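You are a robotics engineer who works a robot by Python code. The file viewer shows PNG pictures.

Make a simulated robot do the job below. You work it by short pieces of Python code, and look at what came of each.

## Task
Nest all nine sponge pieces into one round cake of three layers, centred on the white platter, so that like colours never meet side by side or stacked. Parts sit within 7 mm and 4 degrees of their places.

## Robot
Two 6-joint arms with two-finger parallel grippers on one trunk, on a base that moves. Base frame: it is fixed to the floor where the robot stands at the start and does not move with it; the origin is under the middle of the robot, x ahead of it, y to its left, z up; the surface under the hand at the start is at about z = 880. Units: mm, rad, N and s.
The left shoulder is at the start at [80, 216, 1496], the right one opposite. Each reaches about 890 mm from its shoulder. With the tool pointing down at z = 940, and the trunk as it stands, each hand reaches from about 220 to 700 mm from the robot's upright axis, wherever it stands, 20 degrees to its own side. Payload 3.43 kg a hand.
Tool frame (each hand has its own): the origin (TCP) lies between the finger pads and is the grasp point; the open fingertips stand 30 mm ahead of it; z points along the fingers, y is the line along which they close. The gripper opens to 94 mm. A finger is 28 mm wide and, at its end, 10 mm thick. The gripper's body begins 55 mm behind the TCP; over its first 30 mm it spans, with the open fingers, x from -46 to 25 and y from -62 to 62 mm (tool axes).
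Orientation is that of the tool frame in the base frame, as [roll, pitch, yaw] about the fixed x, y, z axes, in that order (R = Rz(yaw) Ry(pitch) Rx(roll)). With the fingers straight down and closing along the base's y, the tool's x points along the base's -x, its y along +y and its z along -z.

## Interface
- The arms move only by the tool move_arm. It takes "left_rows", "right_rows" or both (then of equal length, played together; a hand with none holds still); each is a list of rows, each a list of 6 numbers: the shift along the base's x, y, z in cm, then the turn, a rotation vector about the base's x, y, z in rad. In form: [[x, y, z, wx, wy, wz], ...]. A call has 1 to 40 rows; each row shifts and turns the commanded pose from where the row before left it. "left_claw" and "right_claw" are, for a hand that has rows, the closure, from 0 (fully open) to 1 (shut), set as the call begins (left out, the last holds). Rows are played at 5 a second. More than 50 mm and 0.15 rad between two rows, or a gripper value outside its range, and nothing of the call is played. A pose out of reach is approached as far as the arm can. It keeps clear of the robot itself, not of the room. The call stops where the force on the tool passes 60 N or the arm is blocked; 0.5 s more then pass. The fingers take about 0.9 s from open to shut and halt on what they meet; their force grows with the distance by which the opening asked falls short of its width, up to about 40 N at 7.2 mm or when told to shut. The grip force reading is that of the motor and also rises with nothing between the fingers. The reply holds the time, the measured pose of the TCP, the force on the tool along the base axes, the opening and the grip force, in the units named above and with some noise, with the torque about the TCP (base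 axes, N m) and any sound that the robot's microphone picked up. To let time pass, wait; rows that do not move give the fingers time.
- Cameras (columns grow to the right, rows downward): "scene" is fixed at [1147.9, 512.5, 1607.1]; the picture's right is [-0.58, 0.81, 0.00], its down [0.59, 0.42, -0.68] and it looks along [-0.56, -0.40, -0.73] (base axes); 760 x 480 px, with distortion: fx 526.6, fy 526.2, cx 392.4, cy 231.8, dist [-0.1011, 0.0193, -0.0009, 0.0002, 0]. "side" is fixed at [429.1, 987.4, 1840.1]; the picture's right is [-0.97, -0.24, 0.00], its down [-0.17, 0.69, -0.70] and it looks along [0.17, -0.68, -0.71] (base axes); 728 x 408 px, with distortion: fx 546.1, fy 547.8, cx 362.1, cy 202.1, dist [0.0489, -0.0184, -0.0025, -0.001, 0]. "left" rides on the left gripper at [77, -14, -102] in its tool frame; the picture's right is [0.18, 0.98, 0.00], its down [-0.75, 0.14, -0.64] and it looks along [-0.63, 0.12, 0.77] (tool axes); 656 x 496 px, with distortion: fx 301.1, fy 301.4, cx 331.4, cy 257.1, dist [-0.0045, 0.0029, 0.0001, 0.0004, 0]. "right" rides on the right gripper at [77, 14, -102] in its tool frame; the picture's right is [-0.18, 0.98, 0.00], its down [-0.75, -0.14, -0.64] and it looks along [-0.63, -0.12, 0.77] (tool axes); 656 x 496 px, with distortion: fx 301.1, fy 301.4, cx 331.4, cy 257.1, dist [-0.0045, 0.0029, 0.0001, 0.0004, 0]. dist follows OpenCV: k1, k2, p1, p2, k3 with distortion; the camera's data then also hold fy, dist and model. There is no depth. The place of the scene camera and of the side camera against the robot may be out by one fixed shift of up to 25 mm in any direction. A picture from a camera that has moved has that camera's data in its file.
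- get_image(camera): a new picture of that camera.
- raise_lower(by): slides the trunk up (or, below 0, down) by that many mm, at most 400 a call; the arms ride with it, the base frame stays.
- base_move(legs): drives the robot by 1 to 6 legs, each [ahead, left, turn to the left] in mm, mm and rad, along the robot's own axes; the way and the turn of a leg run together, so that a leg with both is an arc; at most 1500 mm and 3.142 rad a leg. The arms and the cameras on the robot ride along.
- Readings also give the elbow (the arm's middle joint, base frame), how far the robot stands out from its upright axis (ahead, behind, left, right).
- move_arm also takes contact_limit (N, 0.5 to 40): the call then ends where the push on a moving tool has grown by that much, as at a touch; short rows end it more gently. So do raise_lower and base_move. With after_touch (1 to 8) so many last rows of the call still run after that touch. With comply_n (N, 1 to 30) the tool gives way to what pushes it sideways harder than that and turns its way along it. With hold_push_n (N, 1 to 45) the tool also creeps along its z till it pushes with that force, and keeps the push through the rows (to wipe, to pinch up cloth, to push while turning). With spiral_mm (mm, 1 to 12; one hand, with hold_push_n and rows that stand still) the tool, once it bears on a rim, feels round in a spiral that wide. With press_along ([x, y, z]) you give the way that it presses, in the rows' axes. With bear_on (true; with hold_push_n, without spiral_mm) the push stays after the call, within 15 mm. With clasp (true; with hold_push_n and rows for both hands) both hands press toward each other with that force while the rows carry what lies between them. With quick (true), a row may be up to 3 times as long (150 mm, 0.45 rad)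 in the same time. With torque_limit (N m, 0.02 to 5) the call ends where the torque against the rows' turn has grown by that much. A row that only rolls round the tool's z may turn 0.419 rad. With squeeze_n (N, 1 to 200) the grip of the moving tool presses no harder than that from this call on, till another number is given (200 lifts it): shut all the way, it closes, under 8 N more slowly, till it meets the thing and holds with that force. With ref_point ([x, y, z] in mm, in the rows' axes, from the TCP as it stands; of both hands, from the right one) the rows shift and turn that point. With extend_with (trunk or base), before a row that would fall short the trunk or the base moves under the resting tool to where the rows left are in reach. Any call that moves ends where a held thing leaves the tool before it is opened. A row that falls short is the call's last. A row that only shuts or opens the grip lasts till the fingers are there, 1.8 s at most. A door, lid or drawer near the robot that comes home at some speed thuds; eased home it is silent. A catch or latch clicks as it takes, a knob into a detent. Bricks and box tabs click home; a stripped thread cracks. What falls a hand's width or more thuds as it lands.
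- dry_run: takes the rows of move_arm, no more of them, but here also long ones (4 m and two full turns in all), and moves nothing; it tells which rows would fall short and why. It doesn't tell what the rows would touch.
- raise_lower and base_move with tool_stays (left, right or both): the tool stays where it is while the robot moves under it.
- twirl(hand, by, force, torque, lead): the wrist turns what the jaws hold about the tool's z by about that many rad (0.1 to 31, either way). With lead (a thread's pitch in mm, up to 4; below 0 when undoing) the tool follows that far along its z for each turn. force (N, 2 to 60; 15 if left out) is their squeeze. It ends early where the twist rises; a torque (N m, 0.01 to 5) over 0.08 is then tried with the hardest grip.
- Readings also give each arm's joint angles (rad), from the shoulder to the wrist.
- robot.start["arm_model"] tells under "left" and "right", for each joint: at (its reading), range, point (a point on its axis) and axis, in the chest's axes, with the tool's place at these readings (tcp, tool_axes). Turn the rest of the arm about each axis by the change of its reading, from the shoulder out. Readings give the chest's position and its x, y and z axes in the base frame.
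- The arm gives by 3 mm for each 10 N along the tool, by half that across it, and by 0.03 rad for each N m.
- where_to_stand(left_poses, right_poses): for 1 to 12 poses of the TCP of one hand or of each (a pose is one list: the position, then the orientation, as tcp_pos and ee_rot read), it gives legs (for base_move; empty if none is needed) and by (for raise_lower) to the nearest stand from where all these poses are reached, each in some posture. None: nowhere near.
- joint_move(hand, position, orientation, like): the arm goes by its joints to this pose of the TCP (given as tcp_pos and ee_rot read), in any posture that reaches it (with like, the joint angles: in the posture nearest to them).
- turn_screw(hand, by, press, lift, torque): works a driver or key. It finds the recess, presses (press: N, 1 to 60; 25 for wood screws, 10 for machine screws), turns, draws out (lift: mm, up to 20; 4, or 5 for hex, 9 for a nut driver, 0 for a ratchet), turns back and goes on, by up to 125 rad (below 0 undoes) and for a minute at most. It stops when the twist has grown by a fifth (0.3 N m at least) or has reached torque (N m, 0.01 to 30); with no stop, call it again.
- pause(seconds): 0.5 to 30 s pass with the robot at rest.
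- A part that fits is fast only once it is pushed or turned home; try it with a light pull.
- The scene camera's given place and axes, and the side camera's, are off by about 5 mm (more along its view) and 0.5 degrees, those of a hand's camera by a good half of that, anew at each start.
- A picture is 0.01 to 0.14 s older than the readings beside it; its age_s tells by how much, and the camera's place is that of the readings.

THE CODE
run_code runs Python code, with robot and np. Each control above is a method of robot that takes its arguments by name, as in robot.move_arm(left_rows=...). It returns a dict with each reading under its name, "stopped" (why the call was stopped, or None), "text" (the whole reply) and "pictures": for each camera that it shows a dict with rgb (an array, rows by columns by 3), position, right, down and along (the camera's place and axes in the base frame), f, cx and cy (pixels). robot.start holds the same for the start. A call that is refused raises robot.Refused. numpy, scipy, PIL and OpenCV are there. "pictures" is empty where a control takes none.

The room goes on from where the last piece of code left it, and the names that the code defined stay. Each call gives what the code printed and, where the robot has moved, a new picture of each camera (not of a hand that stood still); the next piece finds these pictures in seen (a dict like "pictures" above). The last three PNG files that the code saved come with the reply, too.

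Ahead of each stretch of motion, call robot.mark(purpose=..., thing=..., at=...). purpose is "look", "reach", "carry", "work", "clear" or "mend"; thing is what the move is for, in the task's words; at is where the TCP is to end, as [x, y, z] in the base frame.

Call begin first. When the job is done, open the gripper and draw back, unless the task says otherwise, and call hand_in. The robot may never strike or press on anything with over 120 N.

Request:
begin()

```text
The code runs in /workdir/runs/start0.
time: 0.0
left_tcp_pos: [454.4, 322.0, 998.8]
left_ee_rot: [3.141, 0.0, 3.141]
left_wrist_force: [-0.5, -0.4, -0.7]
left_moment: [0.0, -0.01, 0.04]
left_finger_gap: 94.1
left_finger_force: 0.0
left_joint angles: [0.278, 0.108, 0.0, 1.784, 0.0, -1.892, -0.278]
left_elbow: [152.6, 236.4, 1140.0]
right_tcp_pos: [623.4, -62.0, 1133.6]
right_ee_rot: [3.141, 0.001, -3.141]
right_wrist_force: [0.3, 0.1, -0.4]
right_moment: [0.04, 0.0, -0.01]
right_finger_gap: 94.2
right_finger_force: 0.0
right_joint angles: [-0.274, 0.696, 0.0, 1.3, 0.0, -1.995, 0.274]
right_elbow: [330.0, -148.0, 1242.4]
trunk travel left (down, up): [-828.0, 12.0]
robot x, y, heading: [-4.3, 3.1, 0.003]
stands out: [673.0, 332.0, 385.0, 304.0]
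chest position: [0.4, 0.5, 1496.3]
chest axes: [[1.0, 0.0, -0.0003], [0.0, 1.0, -0.0001], [0.0003, 0.0001, 1.0]]
at 0 s; pictures: scene, right, left, side
```

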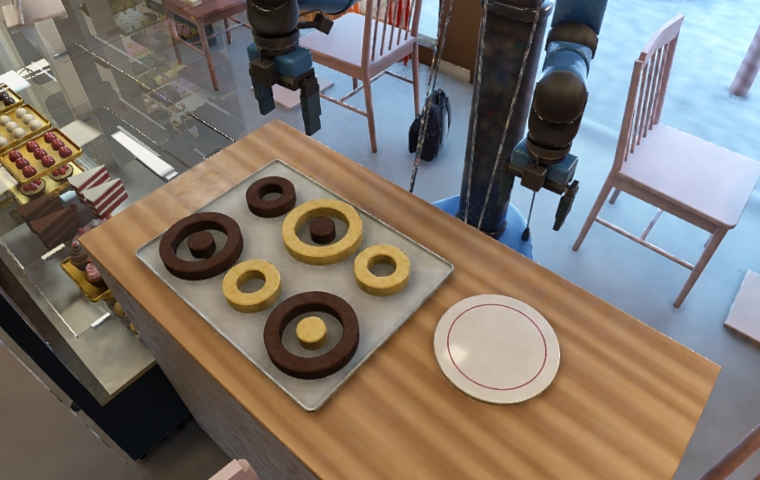

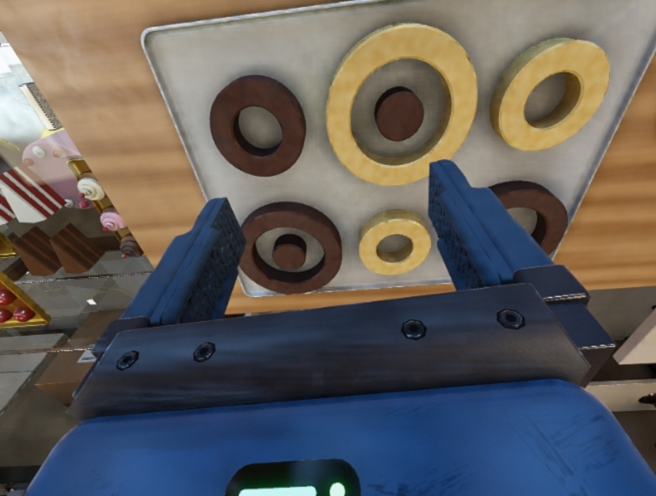

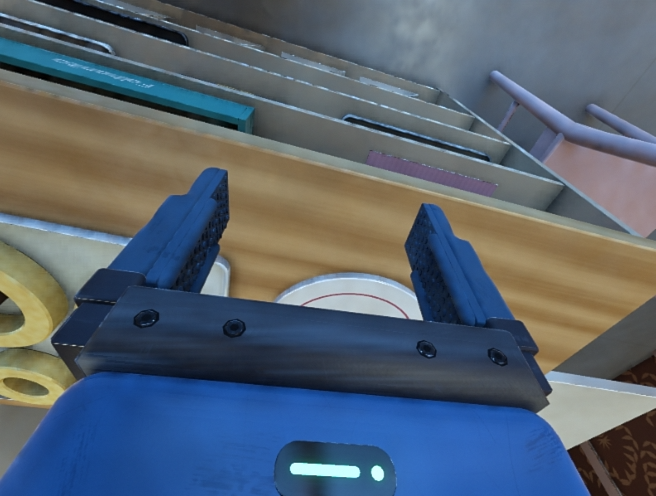

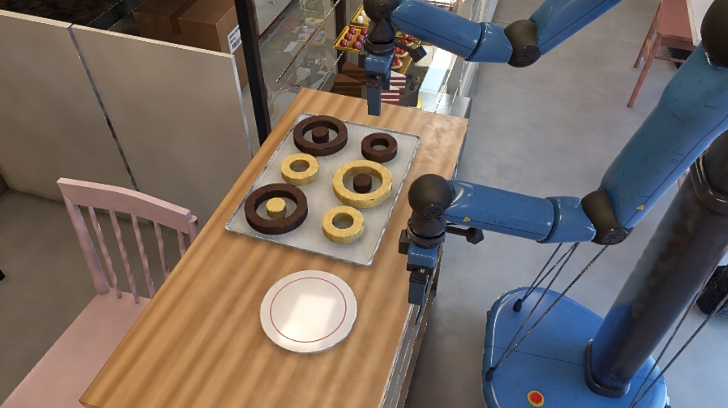

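```python
import cv2, json
from PIL import Image
S=robot.start
print(S.keys())
for k,v in S['pictures'].items():
    print(k,{a:b for a,b in v.items() if a!='rgb'})
print(S['arm_model'])
def save(name,rgb,box=None,s=1):
    if box: rgb=rgb[box[1]:box[3],box[0]:box[2]]
    Image.fromarray(cv2.resize(np.ascontiguousarray(rgb),None,fx=s,fy=s,interpolation=cv2.INTER_CUBIC)).save(name)
save('a.png',S['pictures']['scene']['rgb'],(120,140,580,430),3)
save('b.png',S['pictures']['side']['rgb'],(200,100,450,370),4)
save('c.png',S['pictures']['right']['rgb'],(130,0,656,320),2.5)
```

```text
dict_keys(['stopped', 'text', 'time', 'left_tcp_pos', 'left_ee_rot', 'left_wrist_force', 'left_moment', 'left_finger_gap', 'left_finger_force', 'left_joint angles', 'left_elbow', 'right_tcp_pos', 'right_ee_rot', 'right_wrist_force', 'right_moment', 'right_finger_gap', 'right_finger_force', 'right_joint angles', 'right_elbow', 'trunk travel left (down, up)', 'robot x, y, heading', 'stands out', 'chest position', 'chest axes', 'pictures', 'arm_model'])
scene {'position': array([1147.9,  512.5, 1607.1]), 'right': array([-0.582 ,  0.8132,  0.    ]), 'down': array([ 0.5926,  0.4242, -0.6848]), 'along': array([-0.5568, -0.3986, -0.7288]), 'f': 526.6, 'cx': 392.4, 'cy': 231.8, 'fy': 526.2, 'dist': array([-0.1011,  0.0193, -0.0009,  0.0002,  0.    ]), 'model': 'radial', 'age_s': 0.028}
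right {'position': array([ 546.6,  -47.4, 1234.4]), 'right': array([ 0.1838,  0.983 , -0.001 ]), 'down': array([ 0.7533, -0.1402,  0.6425]), 'along': array([ 0.6314, -0.1188, -0.7663]), 'f': 301.1, 'cx': 331.4, 'cy': 257.1, 'fy': 301.4, 'dist': array([-0.0045,  0.0029,  0.0001,  0.0004,  0.    ]), 'model': 'radial', 'age_s': 0.02}
left {'position': array([ 378.1,  309. , 1099.8]), 'right': array([-0.1843,  0.9829, -0.0019]), 'down': array([0.7536, 0.1426, 0.6417]), 'along': array([ 0.6309,  0.1168, -0.7669]), 'f': 301.1, 'cx': 331.4, 'cy': 257.1, 'fy': 301.4, 'dist': array([-0.0045,  0.0029,  0.0001,  0.0004,  0.    ]), 'model': 'radial', 'age_s': 0.025}
side {'position': array([ 429.1,  987.4, 1840.1]), 'right': array([-0.9719, -0.2352,  0.    ]), 'down': array([-0.1673,  0.6914, -0.7028]), 'along': array([ 0.1653, -0.6831, -0.7114]), 'f': 546.1, 'cx': 362.1, 'cy': 202.1, 'fy': 547.8, 'dist': array([ 0.0489, -0.0184, -0.0025, -0.001 ,  0.    ]), 'model': 'radial', 'age_s': 0.031}
{'left': {'at': [0.27821, 0.10838, 0.0, 1.78373, 0.0, -1.89211, -0.27821], 'range': [[-1.8675, 1.8675], [-1.15192, 2.16421], [0.0, 0.0], [0.03491, 2.56563], [-2.86234, 2.86234], [-2.00713, 2.00713], [-3.00197, 3.00197]], 'point': [[79.6, 215.5, 102.1], [79.6, 215.5, 0.2], [91.0, 218.8, -107.8], [152.8, 236.4, -356.0], [256.7, 266.1, -359.0], [453.7, 322.4, -290.8], [453.7, 322.4, -360.8]], 'axis': [[-0.0003, -0.0001, 1.0], [0.2746, -0.9616, 0.0], [0.0, 0.0, 0.0], [0.2746, -0.9616, 0.0], [-0.9123, -0.2605, -0.3161], [0.2746, -0.9616, 0.0], [-0.0003, -0.0001, 1.0]], 'slides': [False, False, False, False, False, False, False], 'tcp': [453.8, 322.4, -495.8], 'tool_axes': [[-1.0, 0.0, -0.0003], [0.0, 1.0, 0.0001], [0.0003, 0.0001, -1.0]]}, 'right': {'at': [-0.27367, 0.69586, 0.0, 1.29975, -0.00017,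 -1.99561, 0.27384], 'range': [[-1.8675, 1.8675], [-1.15192, 2.16421], [0.0, 0.0], [0.03491, 2.56563], [-2.86234, 2.86234], [-2.00713, 2.00713], [-3.00197, 3.00197]], 'point': [[79.6, -215.7, 102.1], [79.6, -215.7, 0.2], [146.7, -196.9, -83.2], [330.7, -145.2, -254.2], [434.6, -116.1, -246.0], [624.0, -62.9, -156.9], [624.0, -62.9, -226.9]], 'axis': [[0.0003, 0.0001, -1.0], [0.2703, -0.9628, 0.0], [0.0, 0.0, 0.0], [0.2703, -0.9628, 0.0], [0.8771, 0.2463, 0.4123], [0.2702, -0.9628, 0.0001], [0.0003, 0.0, -1.0]], 'slides': [False, False, False, False, False, False, False], 'tcp': [624.0, -62.9, -361.9], 'tool_axes': [[-1.0, 0.0001, -0.0003], [0.0001, 1.0, 0.0], [0.0003, 0.0, -1.0]]}}
at 0 s; pictures: a.png, b.png, c.png
```

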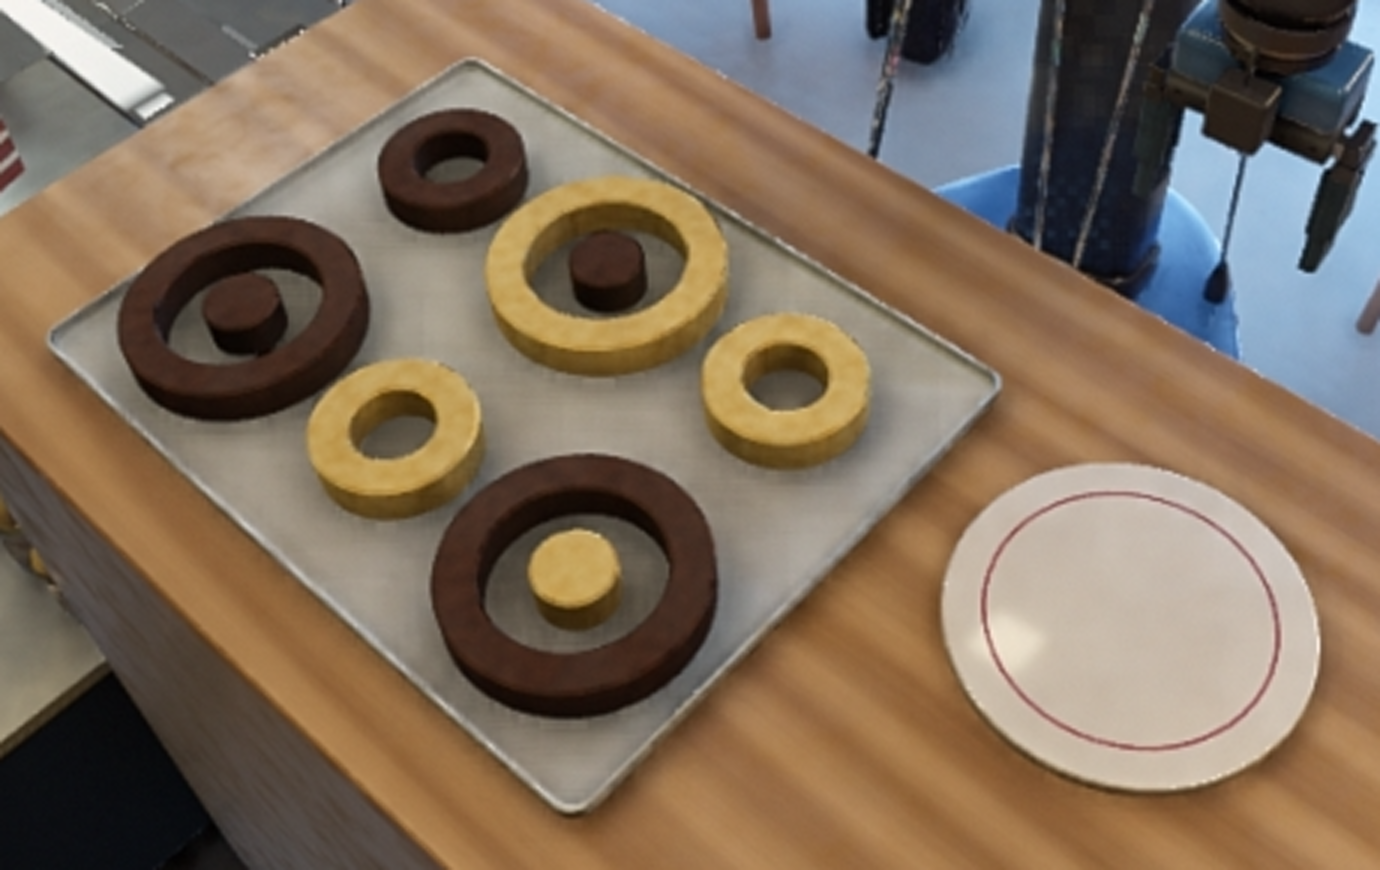

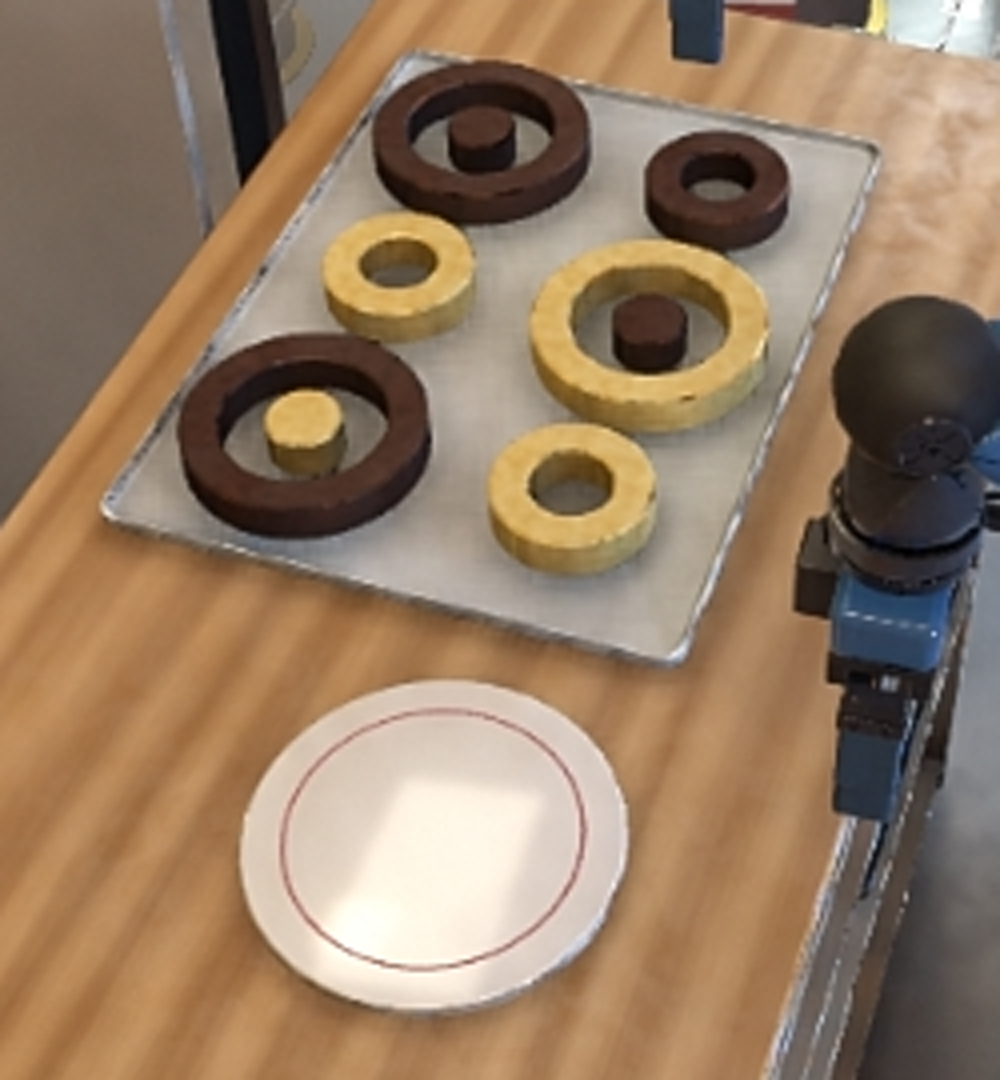

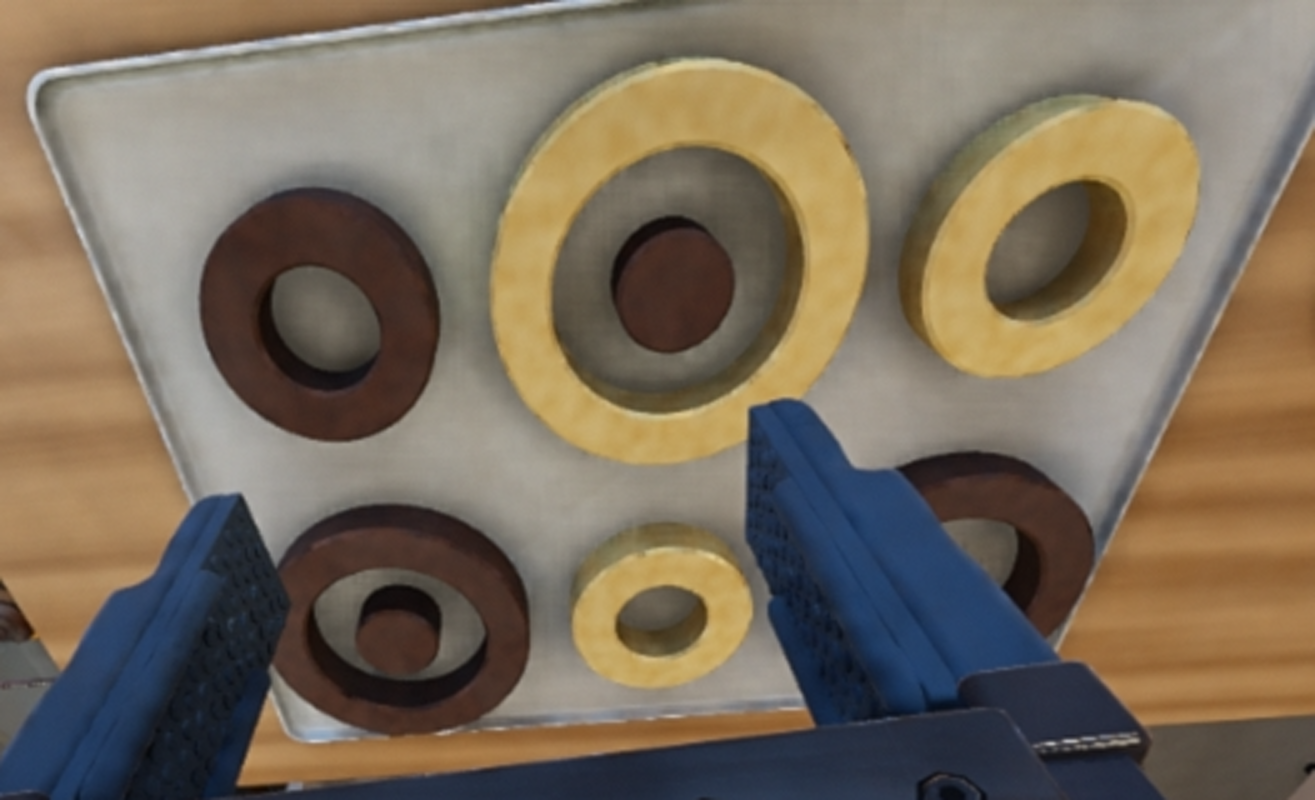

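```python
from scipy.optimize import least_squares
from scipy.spatial.transform import Rotation as Rot
from scipy import ndimage as ndi
def camR(c):
    R=np.array([c['right'],c['down'],c['along']],float)
    u,s,vt=np.linalg.svd(R); return u@vt
def K(c): return np.array([[c['f'],0,c['cx']],[0,c.get('fy',c['f']),c['cy']],[0,0,1.]])
def proj(c,P):
    P=np.atleast_2d(np.array(P,float))
    Q=(P-c['position'])@camR(c).T
    x=Q[:,0]/Q[:,2]; y=Q[:,1]/Q[:,2]
    k1,k2,p1,p2,k3=c['dist']; r2=x*x+y*y
    g=1+k1*r2+k2*r2**2+k3*r2**3
    xd=x*g+2*p1*x*y+p2*(r2+2*x*x); yd=y*g+p1*(r2+2*y*y)+2*p2*x*y
    return np.c_[c['f']*xd+c['cx'],c['fy']*yd+c['cy']]
def rays(c,uv):
    uv=np.atleast_2d(np.array(uv,float))
    n=cv2.undistortPoints(uv.reshape(-1,1,2),K(c),np.array(c['dist'],float)).reshape(-1,2)
    d=np.c_[n,np.ones(len(n))]@camR(c)
    return d/np.linalg.norm(d,axis=1)[:,None]
def onz(c,uv,z):
    d=rays(c,uv); t=(z-c['position'][2])/d[:,2]
    return c['position']+d*t[:,None]
def tri(obs):
    A=np.zeros((3,3));b=np.zeros(3)
    for c,uv in obs:
        d=rays(c,uv)[0];M=np.eye(3)-np.outer(d,d);A+=M;b+=M@c['position']
    p=np.linalg.solve(A,b)
    return p,[np.round(proj(c,p)[0]-uv,1) for c,uv in obs]
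P0=S['pictures']
fa=lambda x,y:np.array([120+(x+.5)/3-.5,140+(y+.5)/3-.5])
fb=lambda x,y:np.array([200+(x+.5)/4-.5,100+(y+.5)/4-.5])
fc=lambda x,y:np.array([130+(x+.5)/2.5-.5,(y+.5)/2.5-.5])
pts={'cB_far':((243,300),(482,127),(398,640)),'cB_near':((607,258),(650,318),(675,290)),'cY':((574,569),(304,417),None),
'mB':((452,155),(717,173),(316,325)),'mY_far':((394,425),(397,263),(662,621)),'mY_near':((786,376),(571,482),(1057,250)),'plat':((1130,620),(433,838),None)}
for k,(a,b,c) in pts.items():
    o=[(P0['scene'],fa(*a)),(P0['side'],fb(*b))]
    print(k,'fixed',*tri(o))
    if c: print('   all',*tri(o+[(P0['right'],fc(*c))]), 'right@910',onz(P0['right'],fc(*c),910))
```

```text
cB_far fixed [ 826.47807206 -156.34728751  895.84125823] [array([-0.5, -1. ]), array([-0.3,  0.7])]
   all [ 824.22089891 -164.3134897   886.98070371] [array([-1.1, -0.4]), array([1.5, 1.6]), array([0.5, 2.9])] right@910 [[ 800.4964114  -155.77585917  910.        ]]
cB_near fixed [667.6261042    4.99136461 896.59847984] [array([-0.5, -1. ]), array([-0.3,  0.7])]
   all [660.67962021   3.87660378 891.57214729] [array([ 1.7, -1.5]), array([2.4, 2.3]), array([-2.6, 11.7])] right@910 [[643.580858     4.25275682 910.        ]]
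cY fixed [850.79420588 139.07333634 895.5015733 ] [array([-0.7, -1.6]), array([-0.6,  1. ])]
mB fixed [ 656.61149075 -141.92883279  898.60927385] [array([-0.6, -1.2]), array([-0.3,  0.9])]
   all [ 648.00376891 -151.7814685   886.98626513] [array([-0.1, -1.1]), array([3.4, 2.5]), array([ 1.9, 11.3])] right@910 [[ 629.90591136 -142.941443    910.        ]]
mY_far fixed [839.64580262  -8.04661974 895.79748843] [array([-0.5, -1. ]), array([-0.3,  0.6])]
   all [837.01131628  -9.57468072 890.807372  ] [array([ 0.6, -0.6]), array([1. , 1.9]), array([-1.2,  4. ])] right@910 [[813.919549    -9.68257322 910.        ]]
mY_near fixed [679.65935376 153.13833658 897.07216199] [array([-0.5, -1.1]), array([-0.4,  0.8])]
   all [672.8013117  155.81208123 896.37087549] [array([ 3. , -2.6]), array([2.1, 2.3]), array([-7.6, 13.3])] right@910 [[656.15498332 151.67531675 910.        ]]
plat fixed [691.5733737  390.13251189 870.19288893] [array([-0.7, -1.4]), array([-0.7,  1. ])]
at 0 s; pictures: none, as the robot has not moved
```

```python
def grab(cam,n=4):
    L=[robot.get_image(camera=cam) for i in range(n)]
    cs=[l['pictures'][cam] for l in L]
    c=dict(cs[0]); c['rgb']=np.mean([x['rgb'].astype(np.float32) for x in cs],0)
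    for k in ('position','right','down','along'): c[k]=np.mean([x[k] for x in cs],0)
    c['raw']=[{k:v for k,v in l.items() if k!='pictures'} for l in L]
    c['poss']=[x['position'] for x in cs]
    return c
A0={k:grab(k,6) for k in ('scene','side','right','left')}
print(A0['right']['raw'][0]); print(A0['right']['poss'])
u8=lambda a:np.clip(a,0,255).astype(np.uint8)
def ortho(c,z,x0,x1,y0,y1,s=2):
    xs=np.arange(x1,x0,-1/s); ys=np.arange(y1,y0,-1/s)
    X,Y=np.meshgrid(xs,ys,indexing='ij')
    uv=proj(c,np.c_[X.ravel(),Y.ravel(),np.full(X.size,z)]).astype(np.float32)
    return cv2.remap(u8(c['rgb']),uv[:,0].reshape(X.shape),uv[:,1].reshape(X.shape),cv2.INTER_CUBIC)
print('counter near edge',onz(A0['scene'],[(276,120),(720,367)],862), onz(A0['side'],[(467,119),(380,400)],862))
print('far',onz(A0['scene'],[(80,238),(320,478)],862))
for z in (0,100,200,300): print(z,onz(A0['side'],[(483,370),(488,315),(510,291)],z).round(), onz(A0['scene'],[(430,203),(480,196),(533,250)],z).round())
save('a.png',u8(A0['side']['rgb']),(360,0,728,408),3)
save('b.png',u8(A0['scene']['rgb']),(220,0,640,280),3)
Image.fromarray(ortho(A0['scene'],897,540,960,-260,520,1.8)).save('c.png')
```

```text
{'stopped': None, 'text': 'taken', 'taken': ''}
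[array([ 546.6,  -47.4, 1234.4]), array([ 546.6,  -47.4, 1234.4]), array([ 546.6,  -47.4, 1234.4]), array([ 546.6,  -47.4, 1234.4]), array([ 546.6,  -47.4, 1234.4]), array([ 546.6,  -47.4, 1234.4])]
counter near edge [[ 438.64394485 -346.45157269  862.        ]
 [ 514.63238654  713.06714224  862.        ]] [[ 436.2415333  -358.17549378  862.        ]
 [ 503.34334613  539.30474482  862.        ]]
far [[ 954.68042961 -390.46770615  862.        ]
 [1013.90128403  294.35375003  862.        ]]
0 [[ 230.  -53.    0.]
 [ 230. -292.    0.]
 [ 152. -428.    0.]] [[-319. -333.    0.]
 [-488. -175.   -0.]
 [-331.  160.    0.]]
100 [[ 241.    3.  100.]
 [ 241. -222.  100.]
 [ 167. -351.  100.]] [[-227. -280.  100.]
 [-386. -132.  100.]
 [-239.  182.  100.]]
200 [[ 252.   60.  200.]
 [ 252. -153.  200.]
 [ 182. -274.  200.]] [[-136. -228.  200.]
 [-285.  -90.  200.]
 [-147.  204.  200.]]
300 [[ 263.  116.  300.]
 [ 262.  -83.  300.]
 [ 197. -197.  300.]] [[ -45. -175.  300.]
 [-183.  -47.  300.]
 [ -55.  226.  300.]]
at 0 s; pictures: a.png, b.png, c.png
```

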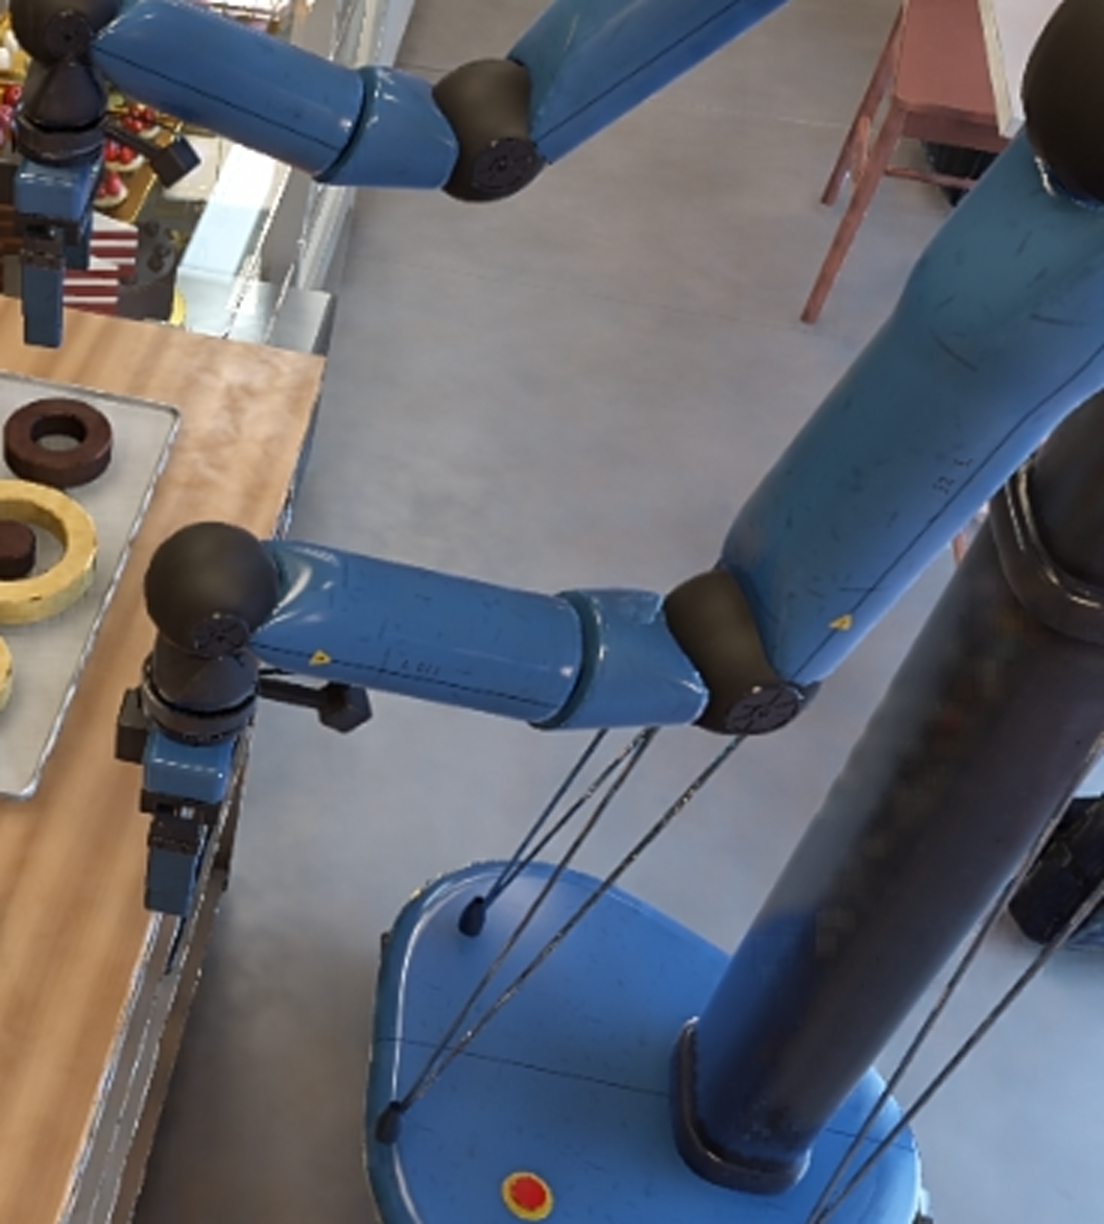

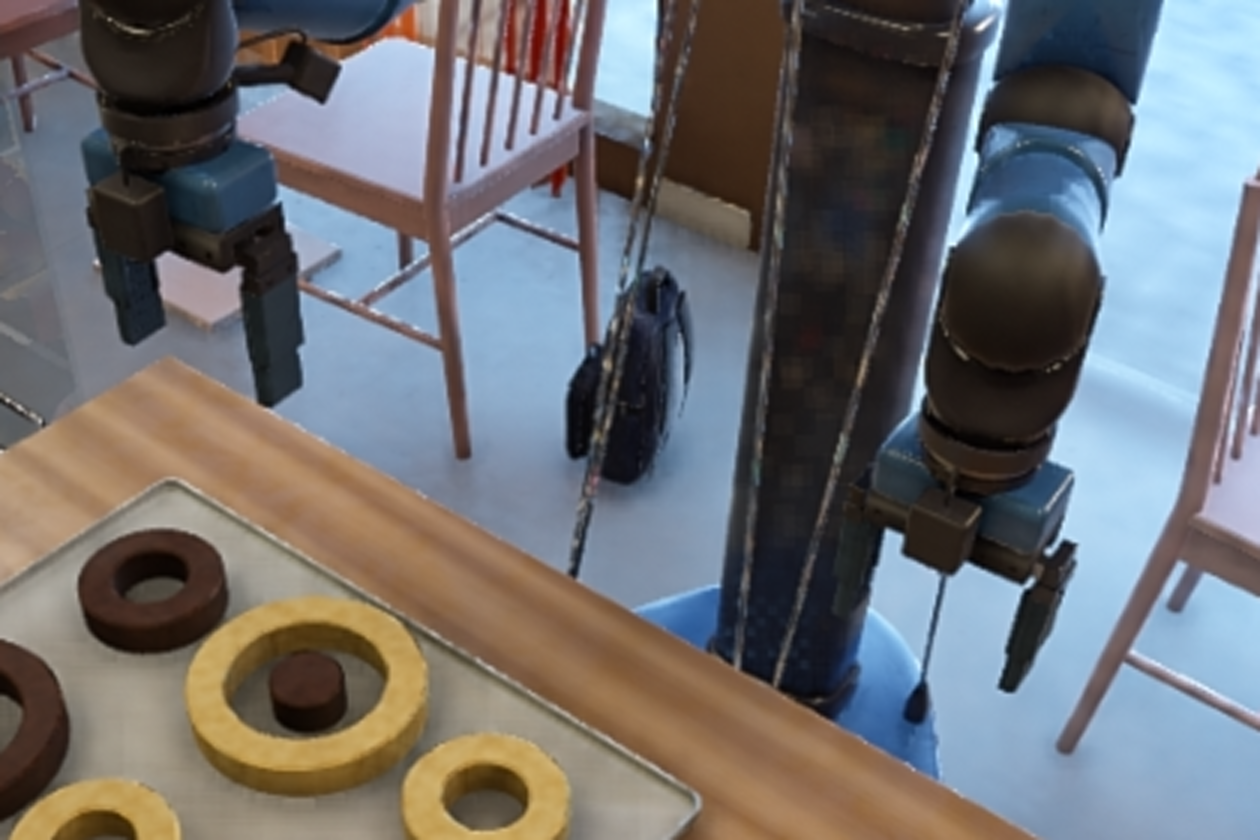

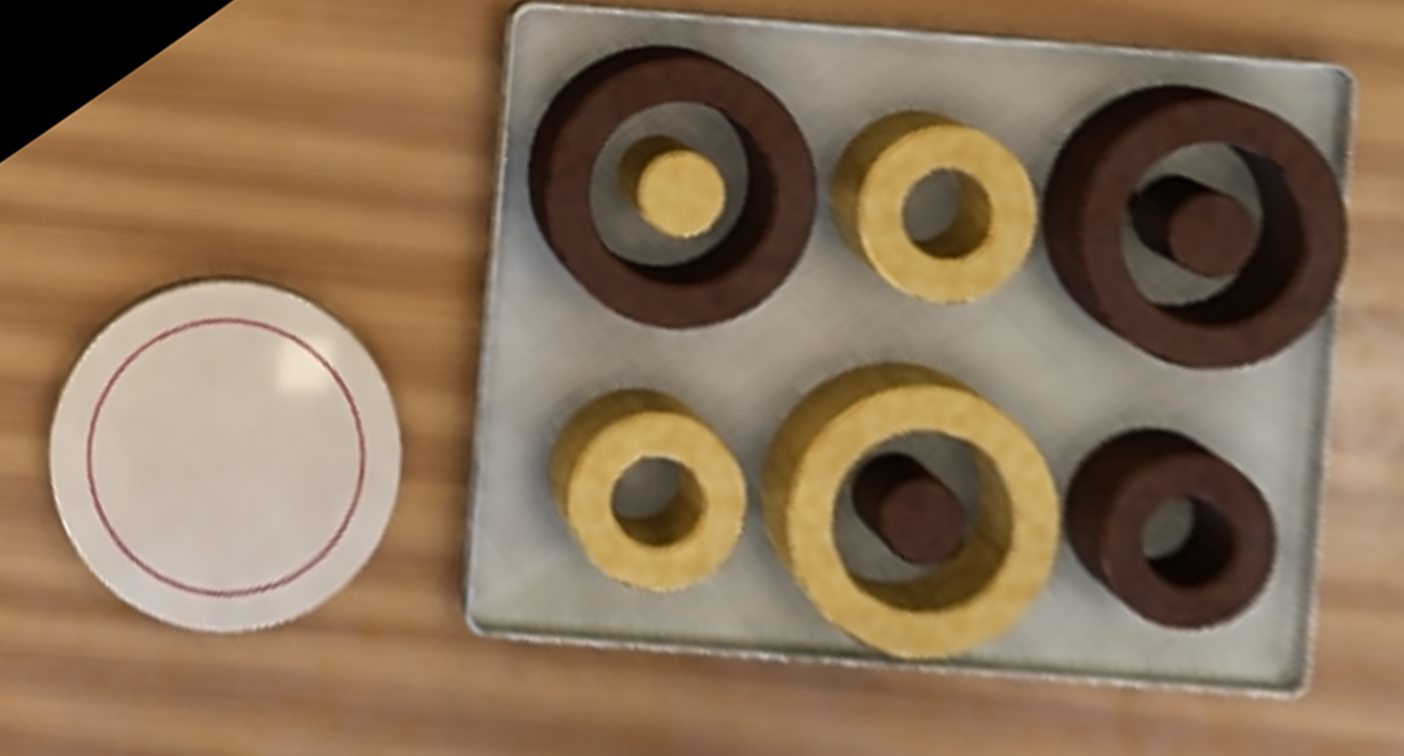

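```python
def corr(c,p,hand):
    R=camR(c); d=dict(c)
    d['position']=c['position']+(p[:3]@R if hand else p[:3])
    R2=Rot.from_rotvec(p[3:6]).as_matrix()@R
    d['right'],d['down'],d['along']=R2
    return d
# parameters by name
V={}
def cam(c,name,V): return corr(c,np.array([V[f'{name}{i}'] for i in range(6)]),name in('left','right'))
for n in ('scene','side','left','right'):
    for i in range(6): V[f'{n}{i}']=0.
V.update(Lo=75.,Li=51.,Mo=49.,Mi=26.,Co=23.5,h=27.,zt=869.,zp=870.,Pr=79.,Po=101.,Px=691.5,Py=390.)
init={'L1':(850.8,139),'L2':(667.6,5),'L3':(826.5,-156.3),'C2':(850.8,139),'C1':(667.6,5),'C3':(826.5,-156.3),'M2':(656.6,-142),'M3':(839.6,-8),'M1':(679.7,153)}
for k,(x,y) in init.items(): V[k+'x']=x;V[k+'y']=y
# an item: (key, zfun)
def geo(k,V):
    t=k[0]; ro=V[t+'o']; ri=V.get(t+'i',0.)
    if k+'z' in V: zb=V[k+'z']
    elif 'p' in k: zb=V['zp']+(int(k[1])-1)*V['h']
    else: zb=V['zt']
    return V[k+'x'],V[k+'y'],zb,zb+V['h'],ro,ri
def circ(k,e,V):
    if k=='P': return V['Px'],V['Py'],V['zp'],V['Pr' if e=='r' else 'Po']
    x,y,zb,zt,ro,ri=geo(k,V)
    return x,y,(zt if e[0]=='t' else zb),(ro if e[1]=='o' else ri)
def cpts(ci,th): return np.c_[ci[0]+ci[3]*np.cos(th),ci[1]+ci[3]*np.sin(th),np.full(len(th),ci[2])]
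def visible(P,cp,items,V,own=None):
    d=cp-P; d/=np.linalg.norm(d,axis=1)[:,None]
    t=np.arange(1.,200,1.); Q=P[:,None]+d[:,None]*t[None,:,None]
    ok=np.ones(len(P),bool)
    for k in items:
        if k=='P': continue
        x,y,zb,zt,ro,ri=geo(k,V); r=np.hypot(Q[...,0]-x,Q[...,1]-y)
        m=-0.01 if k==own else 0.8
        ok&=~((r<ro+m)&(r>ri-m)&(Q[...,2]>zb-m)&(Q[...,2]<zt+m)).any(1)
    return ok
def bluemask(rgb):
    r,g,b=[rgb[...,i].astype(float) for i in range(3)]
    m=(b>r+8)&(r<110)
    m=ndi.binary_opening(m,iterations=1)
    return ndi.binary_dilation(m,iterations=5)
def edges(c,name,items,V,w=3.,mask=None,only=None,minc=4.):
    cc=cam(c,name,V); img=c['rgb'].astype(np.float32); H,W=img.shape[:2]; out=[]
    if mask is None: mask=bluemask(img)
    for k in (only or items):
        es=['r','o'] if k=='P' else (['to','bo'] if k[0]=='C' else ['to','bo','ti','bi'])
        for e in es:
            ci=circ(k,e,V); n=int(max(36,ci[3]*1.3)); th=np.linspace(0,2*np.pi,n,endpoint=False)
            P=cpts(ci,th); ok=visible(P,cc['position'],items,V,k)
            ok&=((P-cc['position'])@cc['along']>20)
            uv=proj(cc,P); tg=proj(cc,cpts(ci,th+.01))-uv; tg/=np.linalg.norm(tg,axis=1)[:,None]; nr=np.c_[tg[:,1],-tg[:,0]]
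            if k!='P':
                e2=('b' if e[0]=='t' else 't')+e[1]; P2=cpts(circ(k,e2,V),th)
                sep=np.abs(((proj(cc,P2)-uv)*nr).sum(1))
                facing=((cc['position'][:2]-P[:,:2])*np.c_[np.cos(th),np.sin(th)]).sum(1)*(1 if e[1]=='o' else -1)>0
                ok&=~(facing&(sep<w+1.5))
                if e[0]=='b': ok&=facing
            ok&=(uv[:,0]>6)&(uv[:,0]<W-7)&(uv[:,1]>6)&(uv[:,1]<H-7)
            idx=np.where(ok)[0]
            idx=[i for i in idx if not mask[int(uv[i,1]),int(uv[i,0])]]
            s=np.arange(-w-1.5,w+1.51,.25); T=[];U=[];N=[]
            for i in idx:
                q=uv[i]+s[:,None]*nr[i]
                pr=np.mean([np.stack([ndi.map_coordinates(img[...,ch],[(q+o*tg[i])[:,1],(q+o*tg[i])[:,0]],order=1) for ch in range(3)],1) for o in(-1,0,1)],0)
                if k=='P' and e=='r':
                    g=-ndi.gaussian_filter1d(pr[:,1],2); g=g-g.min()
                else:
                    g=np.linalg.norm(ndi.gaussian_filter1d(pr,2,axis=0,order=1),axis=1)*4
                j=6+np.argmax(g[6:-6])
                if j in(6,len(s)-7) or g[j]<minc: continue
                dj=.5*(g[j-1]-g[j+1])/(g[j-1]-2*g[j]+g[j+1]-1e-9)
                T.append(th[i]);U.append(uv[i]+(s[j]+dj*.25)*nr[i]);N.append(nr[i])
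            if len(T)>2: out.append((k,e,np.array(T),np.array(U),np.array(N)))
    return out
def resid(c,name,E,V,vid=None):
    cc=cam(c,name,V)
    if vid and vid+'_0' in V: cc=corr(cc,np.array([V[f'{vid}_{i}'] for i in range(6)]),False)
    if not E: return np.zeros(0)
    P=np.vstack([cpts(circ(k,e,V),T) for k,e,T,U,N in E]);U=np.vstack([x[3] for x in E]);N=np.vstack([x[4] for x in E])
    return ((proj(cc,P)-U)*N).sum(1)
def priors(V):
    r=[]
    a=np.array([V[f'scene{i}'] for i in range(3)]);b=np.array([V[f'side{i}'] for i in range(3)])
    r+=list((a+b)/2/15)+list((a-b)/6)
    for n in('scene','side'): r+=[V[f'{n}{i}']/.006 for i in(3,4,5)]
    for n in('left','right'): r+=[V[f'{n}{i}']/2.2 for i in(0,1,2)]+[V[f'{n}{i}']/.004 for i in(3,4,5)]
    for k in V:
        if '_' in k: r.append(V[k]/(.4 if int(k[-1])<3 else .001))
    return np.array(r)
def solve(views,V,free,w=3.,extra=None,verbose=True):
    Es=[edges(v['c'],v['name'],v['items'],V,w,v.get('mask'),v.get('only')) for v in views]
    sc=np.array([.003 if (k[-1] in '345' and (k[:-1] in('scene','side','left','right') or '_' in k)) else 1. for k in free])
    def f(x):
        W=dict(V);W.update(zip(free,x*sc))
        r=np.concatenate([resid(v['c'],v['name'],E,W,v.get('id')) for v,E in zip(views,Es)])
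        r=np.sign(r)*np.sqrt(np.log1p((r/.6)**2))*.6
        return np.r_[r/1.0,priors(W),extra(W) if extra else []]
    o=least_squares(f,np.array([V[k] for k in free])/sc,max_nfev=30)
    W=dict(V);W.update(zip(free,o.x*sc))
    if verbose:
        for v,E in zip(views,Es):
            r=resid(v['c'],v['name'],E,W,v.get('id')); print(v['name'],len(r),np.round(np.median(np.abs(r)),2) if len(r) else None,end=' | ')
        print()
    return W
def overlay(fn,v,V,box=None,s=3):
    c=v['c'];cc=cam(c,v['name'],V);img=u8(c['rgb']);H,W=img.shape[:2]
    box=box or (0,0,W,H)
    im=cv2.resize(np.ascontiguousarray(img[box[1]:box[3],box[0]:box[2]]),None,fx=s,fy=s,interpolation=cv2.INTER_CUBIC)
    for k in v['items']:
        for e in (['r','o'] if k=='P' else (['to','bo'] if k[0]=='C' else ['to','bo','ti','bi'])):
            P=cpts(circ(k,e,V),np.linspace(0,2*np.pi,90)); ok=visible(P,cc['position'],v['items'],V,k)&((P-cc['position'])@cc['along']>20)
            for u in proj(cc,P)[ok]:
                if abs(u).max()<3000: cv2.circle(im,(int(round((u[0]-box[0]+.5)*s-.5)),int(round((u[1]-box[1]+.5)*s-.5))),1,(0,255,0) if e[0]!='b' else (0,200,255),-1)
    Image.fromarray(im).save(fn)
# rough shift first
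def f(x):
    r=[]
    for k,(a,b,c) in pts.items():
        if c:
            p,_=tri([(P0['scene'],fa(*a)),(P0['side'],fb(*b))]); r+=list(proj(P0['right'],p+x)[0]-fc(*c))
    return r
o=least_squares(f,np.zeros(3)); sh=o.x; print(sh,np.round(o.fun,1))
for n in('scene','side'):
    for i in range(3): V[f'{n}{i}']=sh[i]
for k in list(init)+['P']: V[k+'x']+=sh[0];V[k+'y']+=sh[1]
V['zt']+=sh[2];V['zp']+=sh[2]
items0=list(init)+['P']
views0=[dict(c=A0[n],name=n,items=items0) for n in('scene','side','right')]
for v,fn,b,s in zip(views0,'abc',[(120,140,580,430),(200,100,450,370),(130,0,656,320)],(3,4,2.5)): overlay(fn+'.png',v,V,b,s)
```

```text
[-24.36982456  -1.00828642  11.86023481] [-0.6 -0.  -0.5 -0.7  0.7  2.4  0.2 -0.4  0.1 -1.3]
at 0 s; pictures: a.png, b.png, c.png
```

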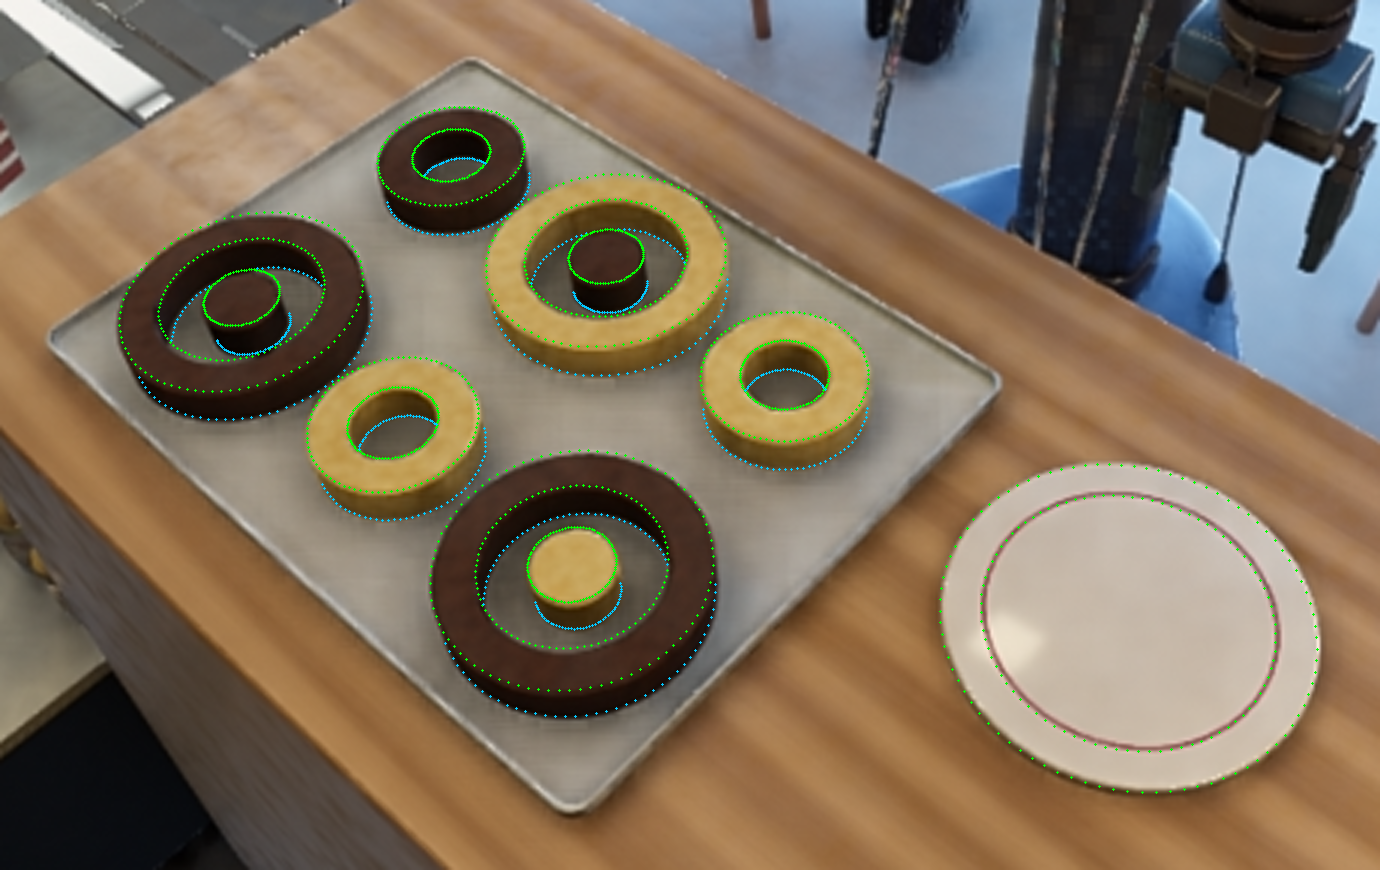

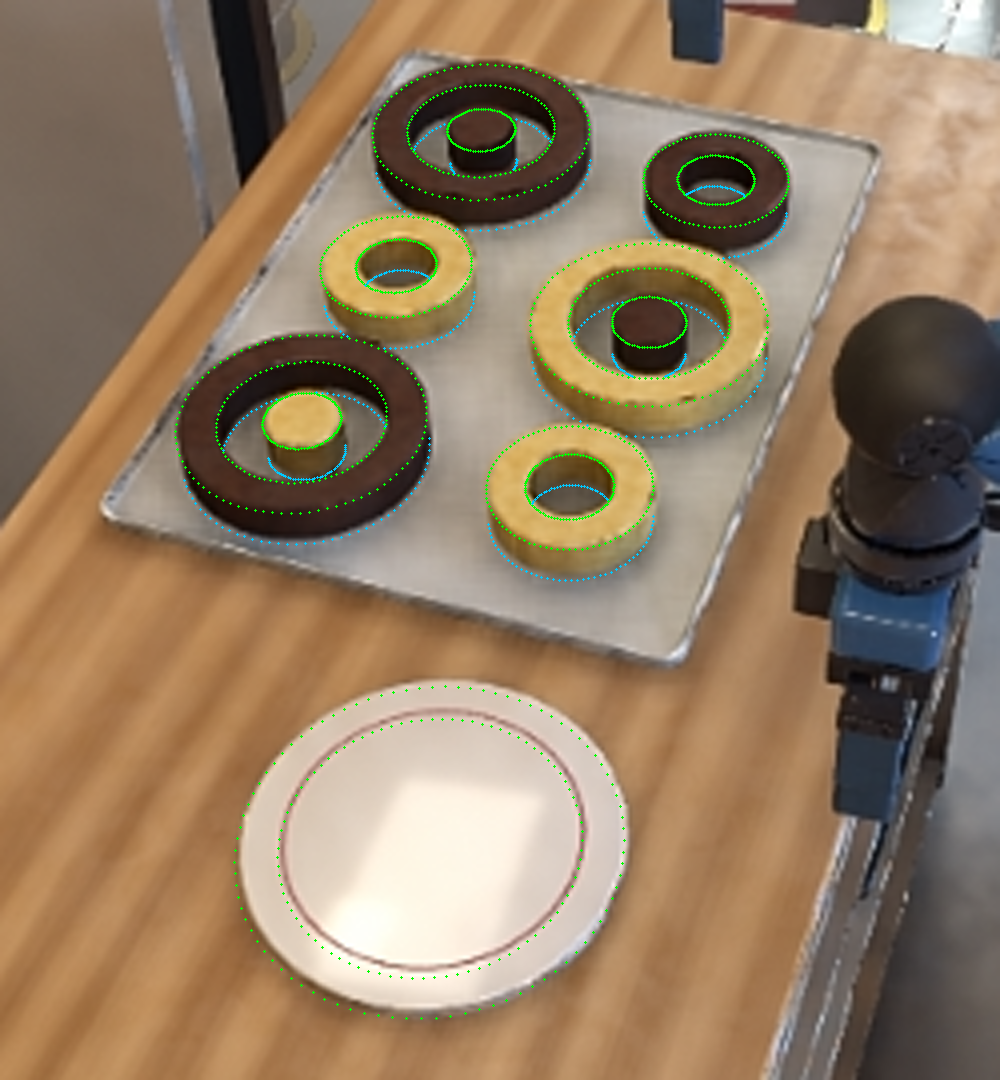

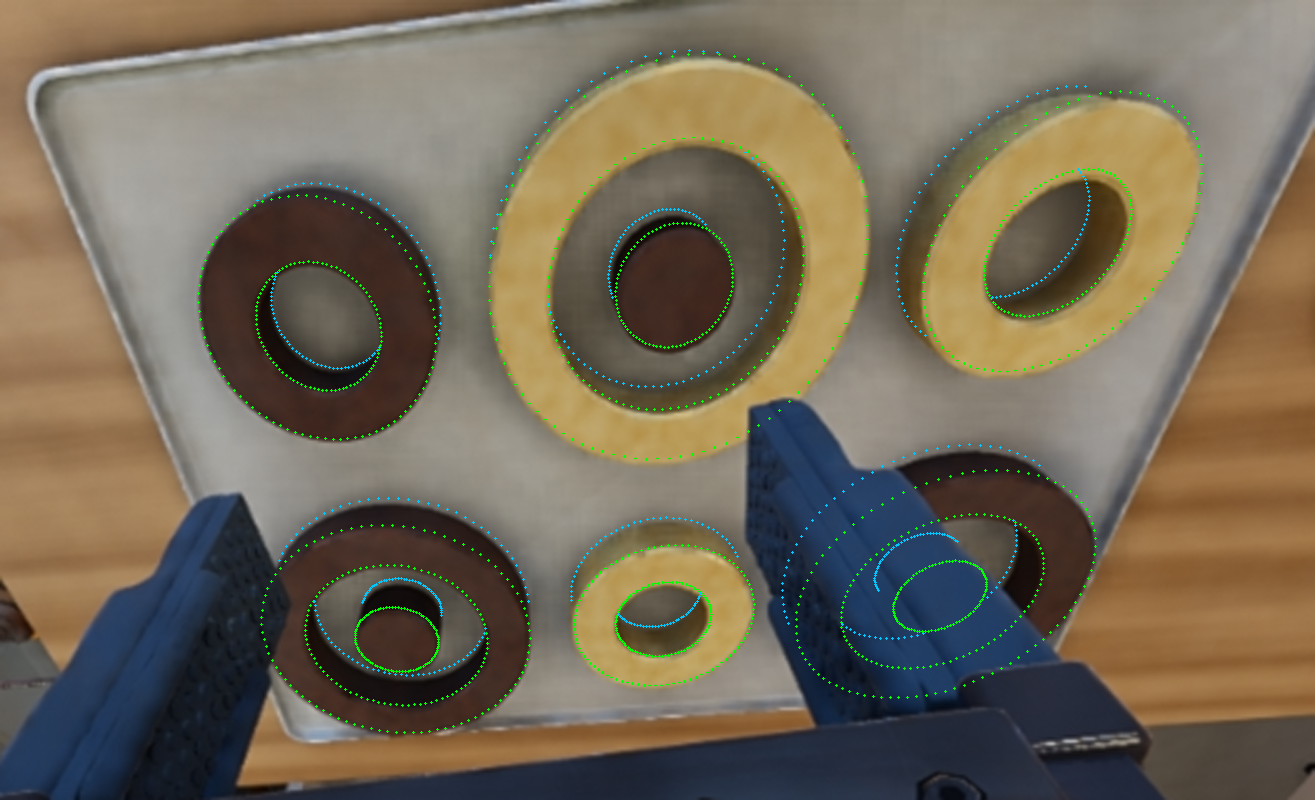

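```python
free0=[k for k in V if not k.startswith('left')]
for w in (4,3,2): V=solve(views0,V,free0,w)
print({k:round(v,4 if abs(v)<.1 else 1) for k,v in V.items()})
vl=dict(c=A0['left'],name='left',items=items0)
overlay('a.png',vl,V,(0,150,520,450),2.5)
overlay('b.png',views0[2],V,(130,0,656,320),2.5)
# fingertips projected in fixed cams
def toolR(rot): return Rot.from_euler('xyz',rot).as_matrix()
def tips(pos,rot,gap):
    R=toolR(rot); return np.array([np.array(pos)+R@[sx*14,sy*(gap/2+t),30] for sy in(-1,1) for sx,t in((-1,0),(1,0),(1,10),(-1,10))])
ims=[]
for n,hand in (('scene','left'),('scene','right'),('side','left'),('side','right')):
    cc=cam(A0[n],n,V); uv=proj(cc,tips(S[hand+'_tcp_pos'],S[hand+'_ee_rot'],94)); m=uv.mean(0).astype(int)
    b=(m[0]-40,m[1]-50,m[0]+40,m[1]+30); im=cv2.resize(u8(A0[n]['rgb'][b[1]:b[3],b[0]:b[2]]*1.5),None,fx=8,fy=8,interpolation=cv2.INTER_CUBIC)
    for u in uv: cv2.circle(im,(int((u[0]-b[0]+.5)*8),int((u[1]-b[1]+.5)*8)),3,(255,0,0),-1)
    ims.append(im)
Image.fromarray(np.vstack([np.hstack(ims[:2]),np.hstack(ims[2:])])).save('c.png')
```

```text
scene 1255 0.13 | side 1113 0.16 | right 790 0.13 | 
scene 1293 0.13 | side 1205 0.15 | right 825 0.13 | 
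scene 1335 0.12 | side 1284 0.15 | right 844 0.12 | 
{'scene0': np.float64(-23.3), 'scene1': np.float64(-2.9), 'scene2': np.float64(8.8), 'scene3': np.float64(-0.0012), 'scene4': np.float64(-0.0006), 'scene5': np.float64(-0.0034), 'side0': np.float64(-20.7), 'side1': np.float64(-0.0619), 'side2': np.float64(11.6), 'side3': np.float64(0.0015), 'side4': np.float64(-0.0005), 'side5': np.float64(-0.003), 'left0': 0.0, 'left1': 0.0, 'left2': 0.0, 'left3': 0.0, 'left4': 0.0, 'left5': 0.0, 'right0': np.float64(0.1), 'right1': np.float64(0.2), 'right2': np.float64(0.5), 'right3': np.float64(-0.0009), 'right4': np.float64(-0.0014), 'right5': np.float64(0.0022), 'Lo': np.float64(75.3), 'Li': np.float64(50.9), 'Mo': np.float64(49.2), 'Mi': np.float64(25.3), 'Co': np.float64(23.8), 'h': np.float64(24.5), 'zt': np.float64(882.8), 'zp': np.float64(884.4), 'Pr': np.float64(78.3), 'Po': np.float64(100.4), 'Px': np.float64(669.3), 'Py': np.float64(388.1), 'L1x': np.float64(828.5), 'L1y': np.float64(138.4), 'L2x': np.float64(645.7), 'L2y': np.float64(4.6), 'L3x': np.float64(804.6), 'L3y': np.float64(-157.3), 'C2x': np.float64(828.5), 'C2y': np.float64(138.4), 'C1x': np.float64(645.7), 'C1y': np.float64(4.8), 'C3x': np.float64(804.7), 'C3y': np.float64(-157.3), 'M2x': np.float64(633.7), 'M2y': np.float64(-143.1), 'M3x': np.float64(816.4), 'M3y': np.float64(-9.3), 'M1x': np.float64(657.6), 'M1y': np.float64(152.5)}
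at 0 s; pictures: a.png, b.png, c.png
```

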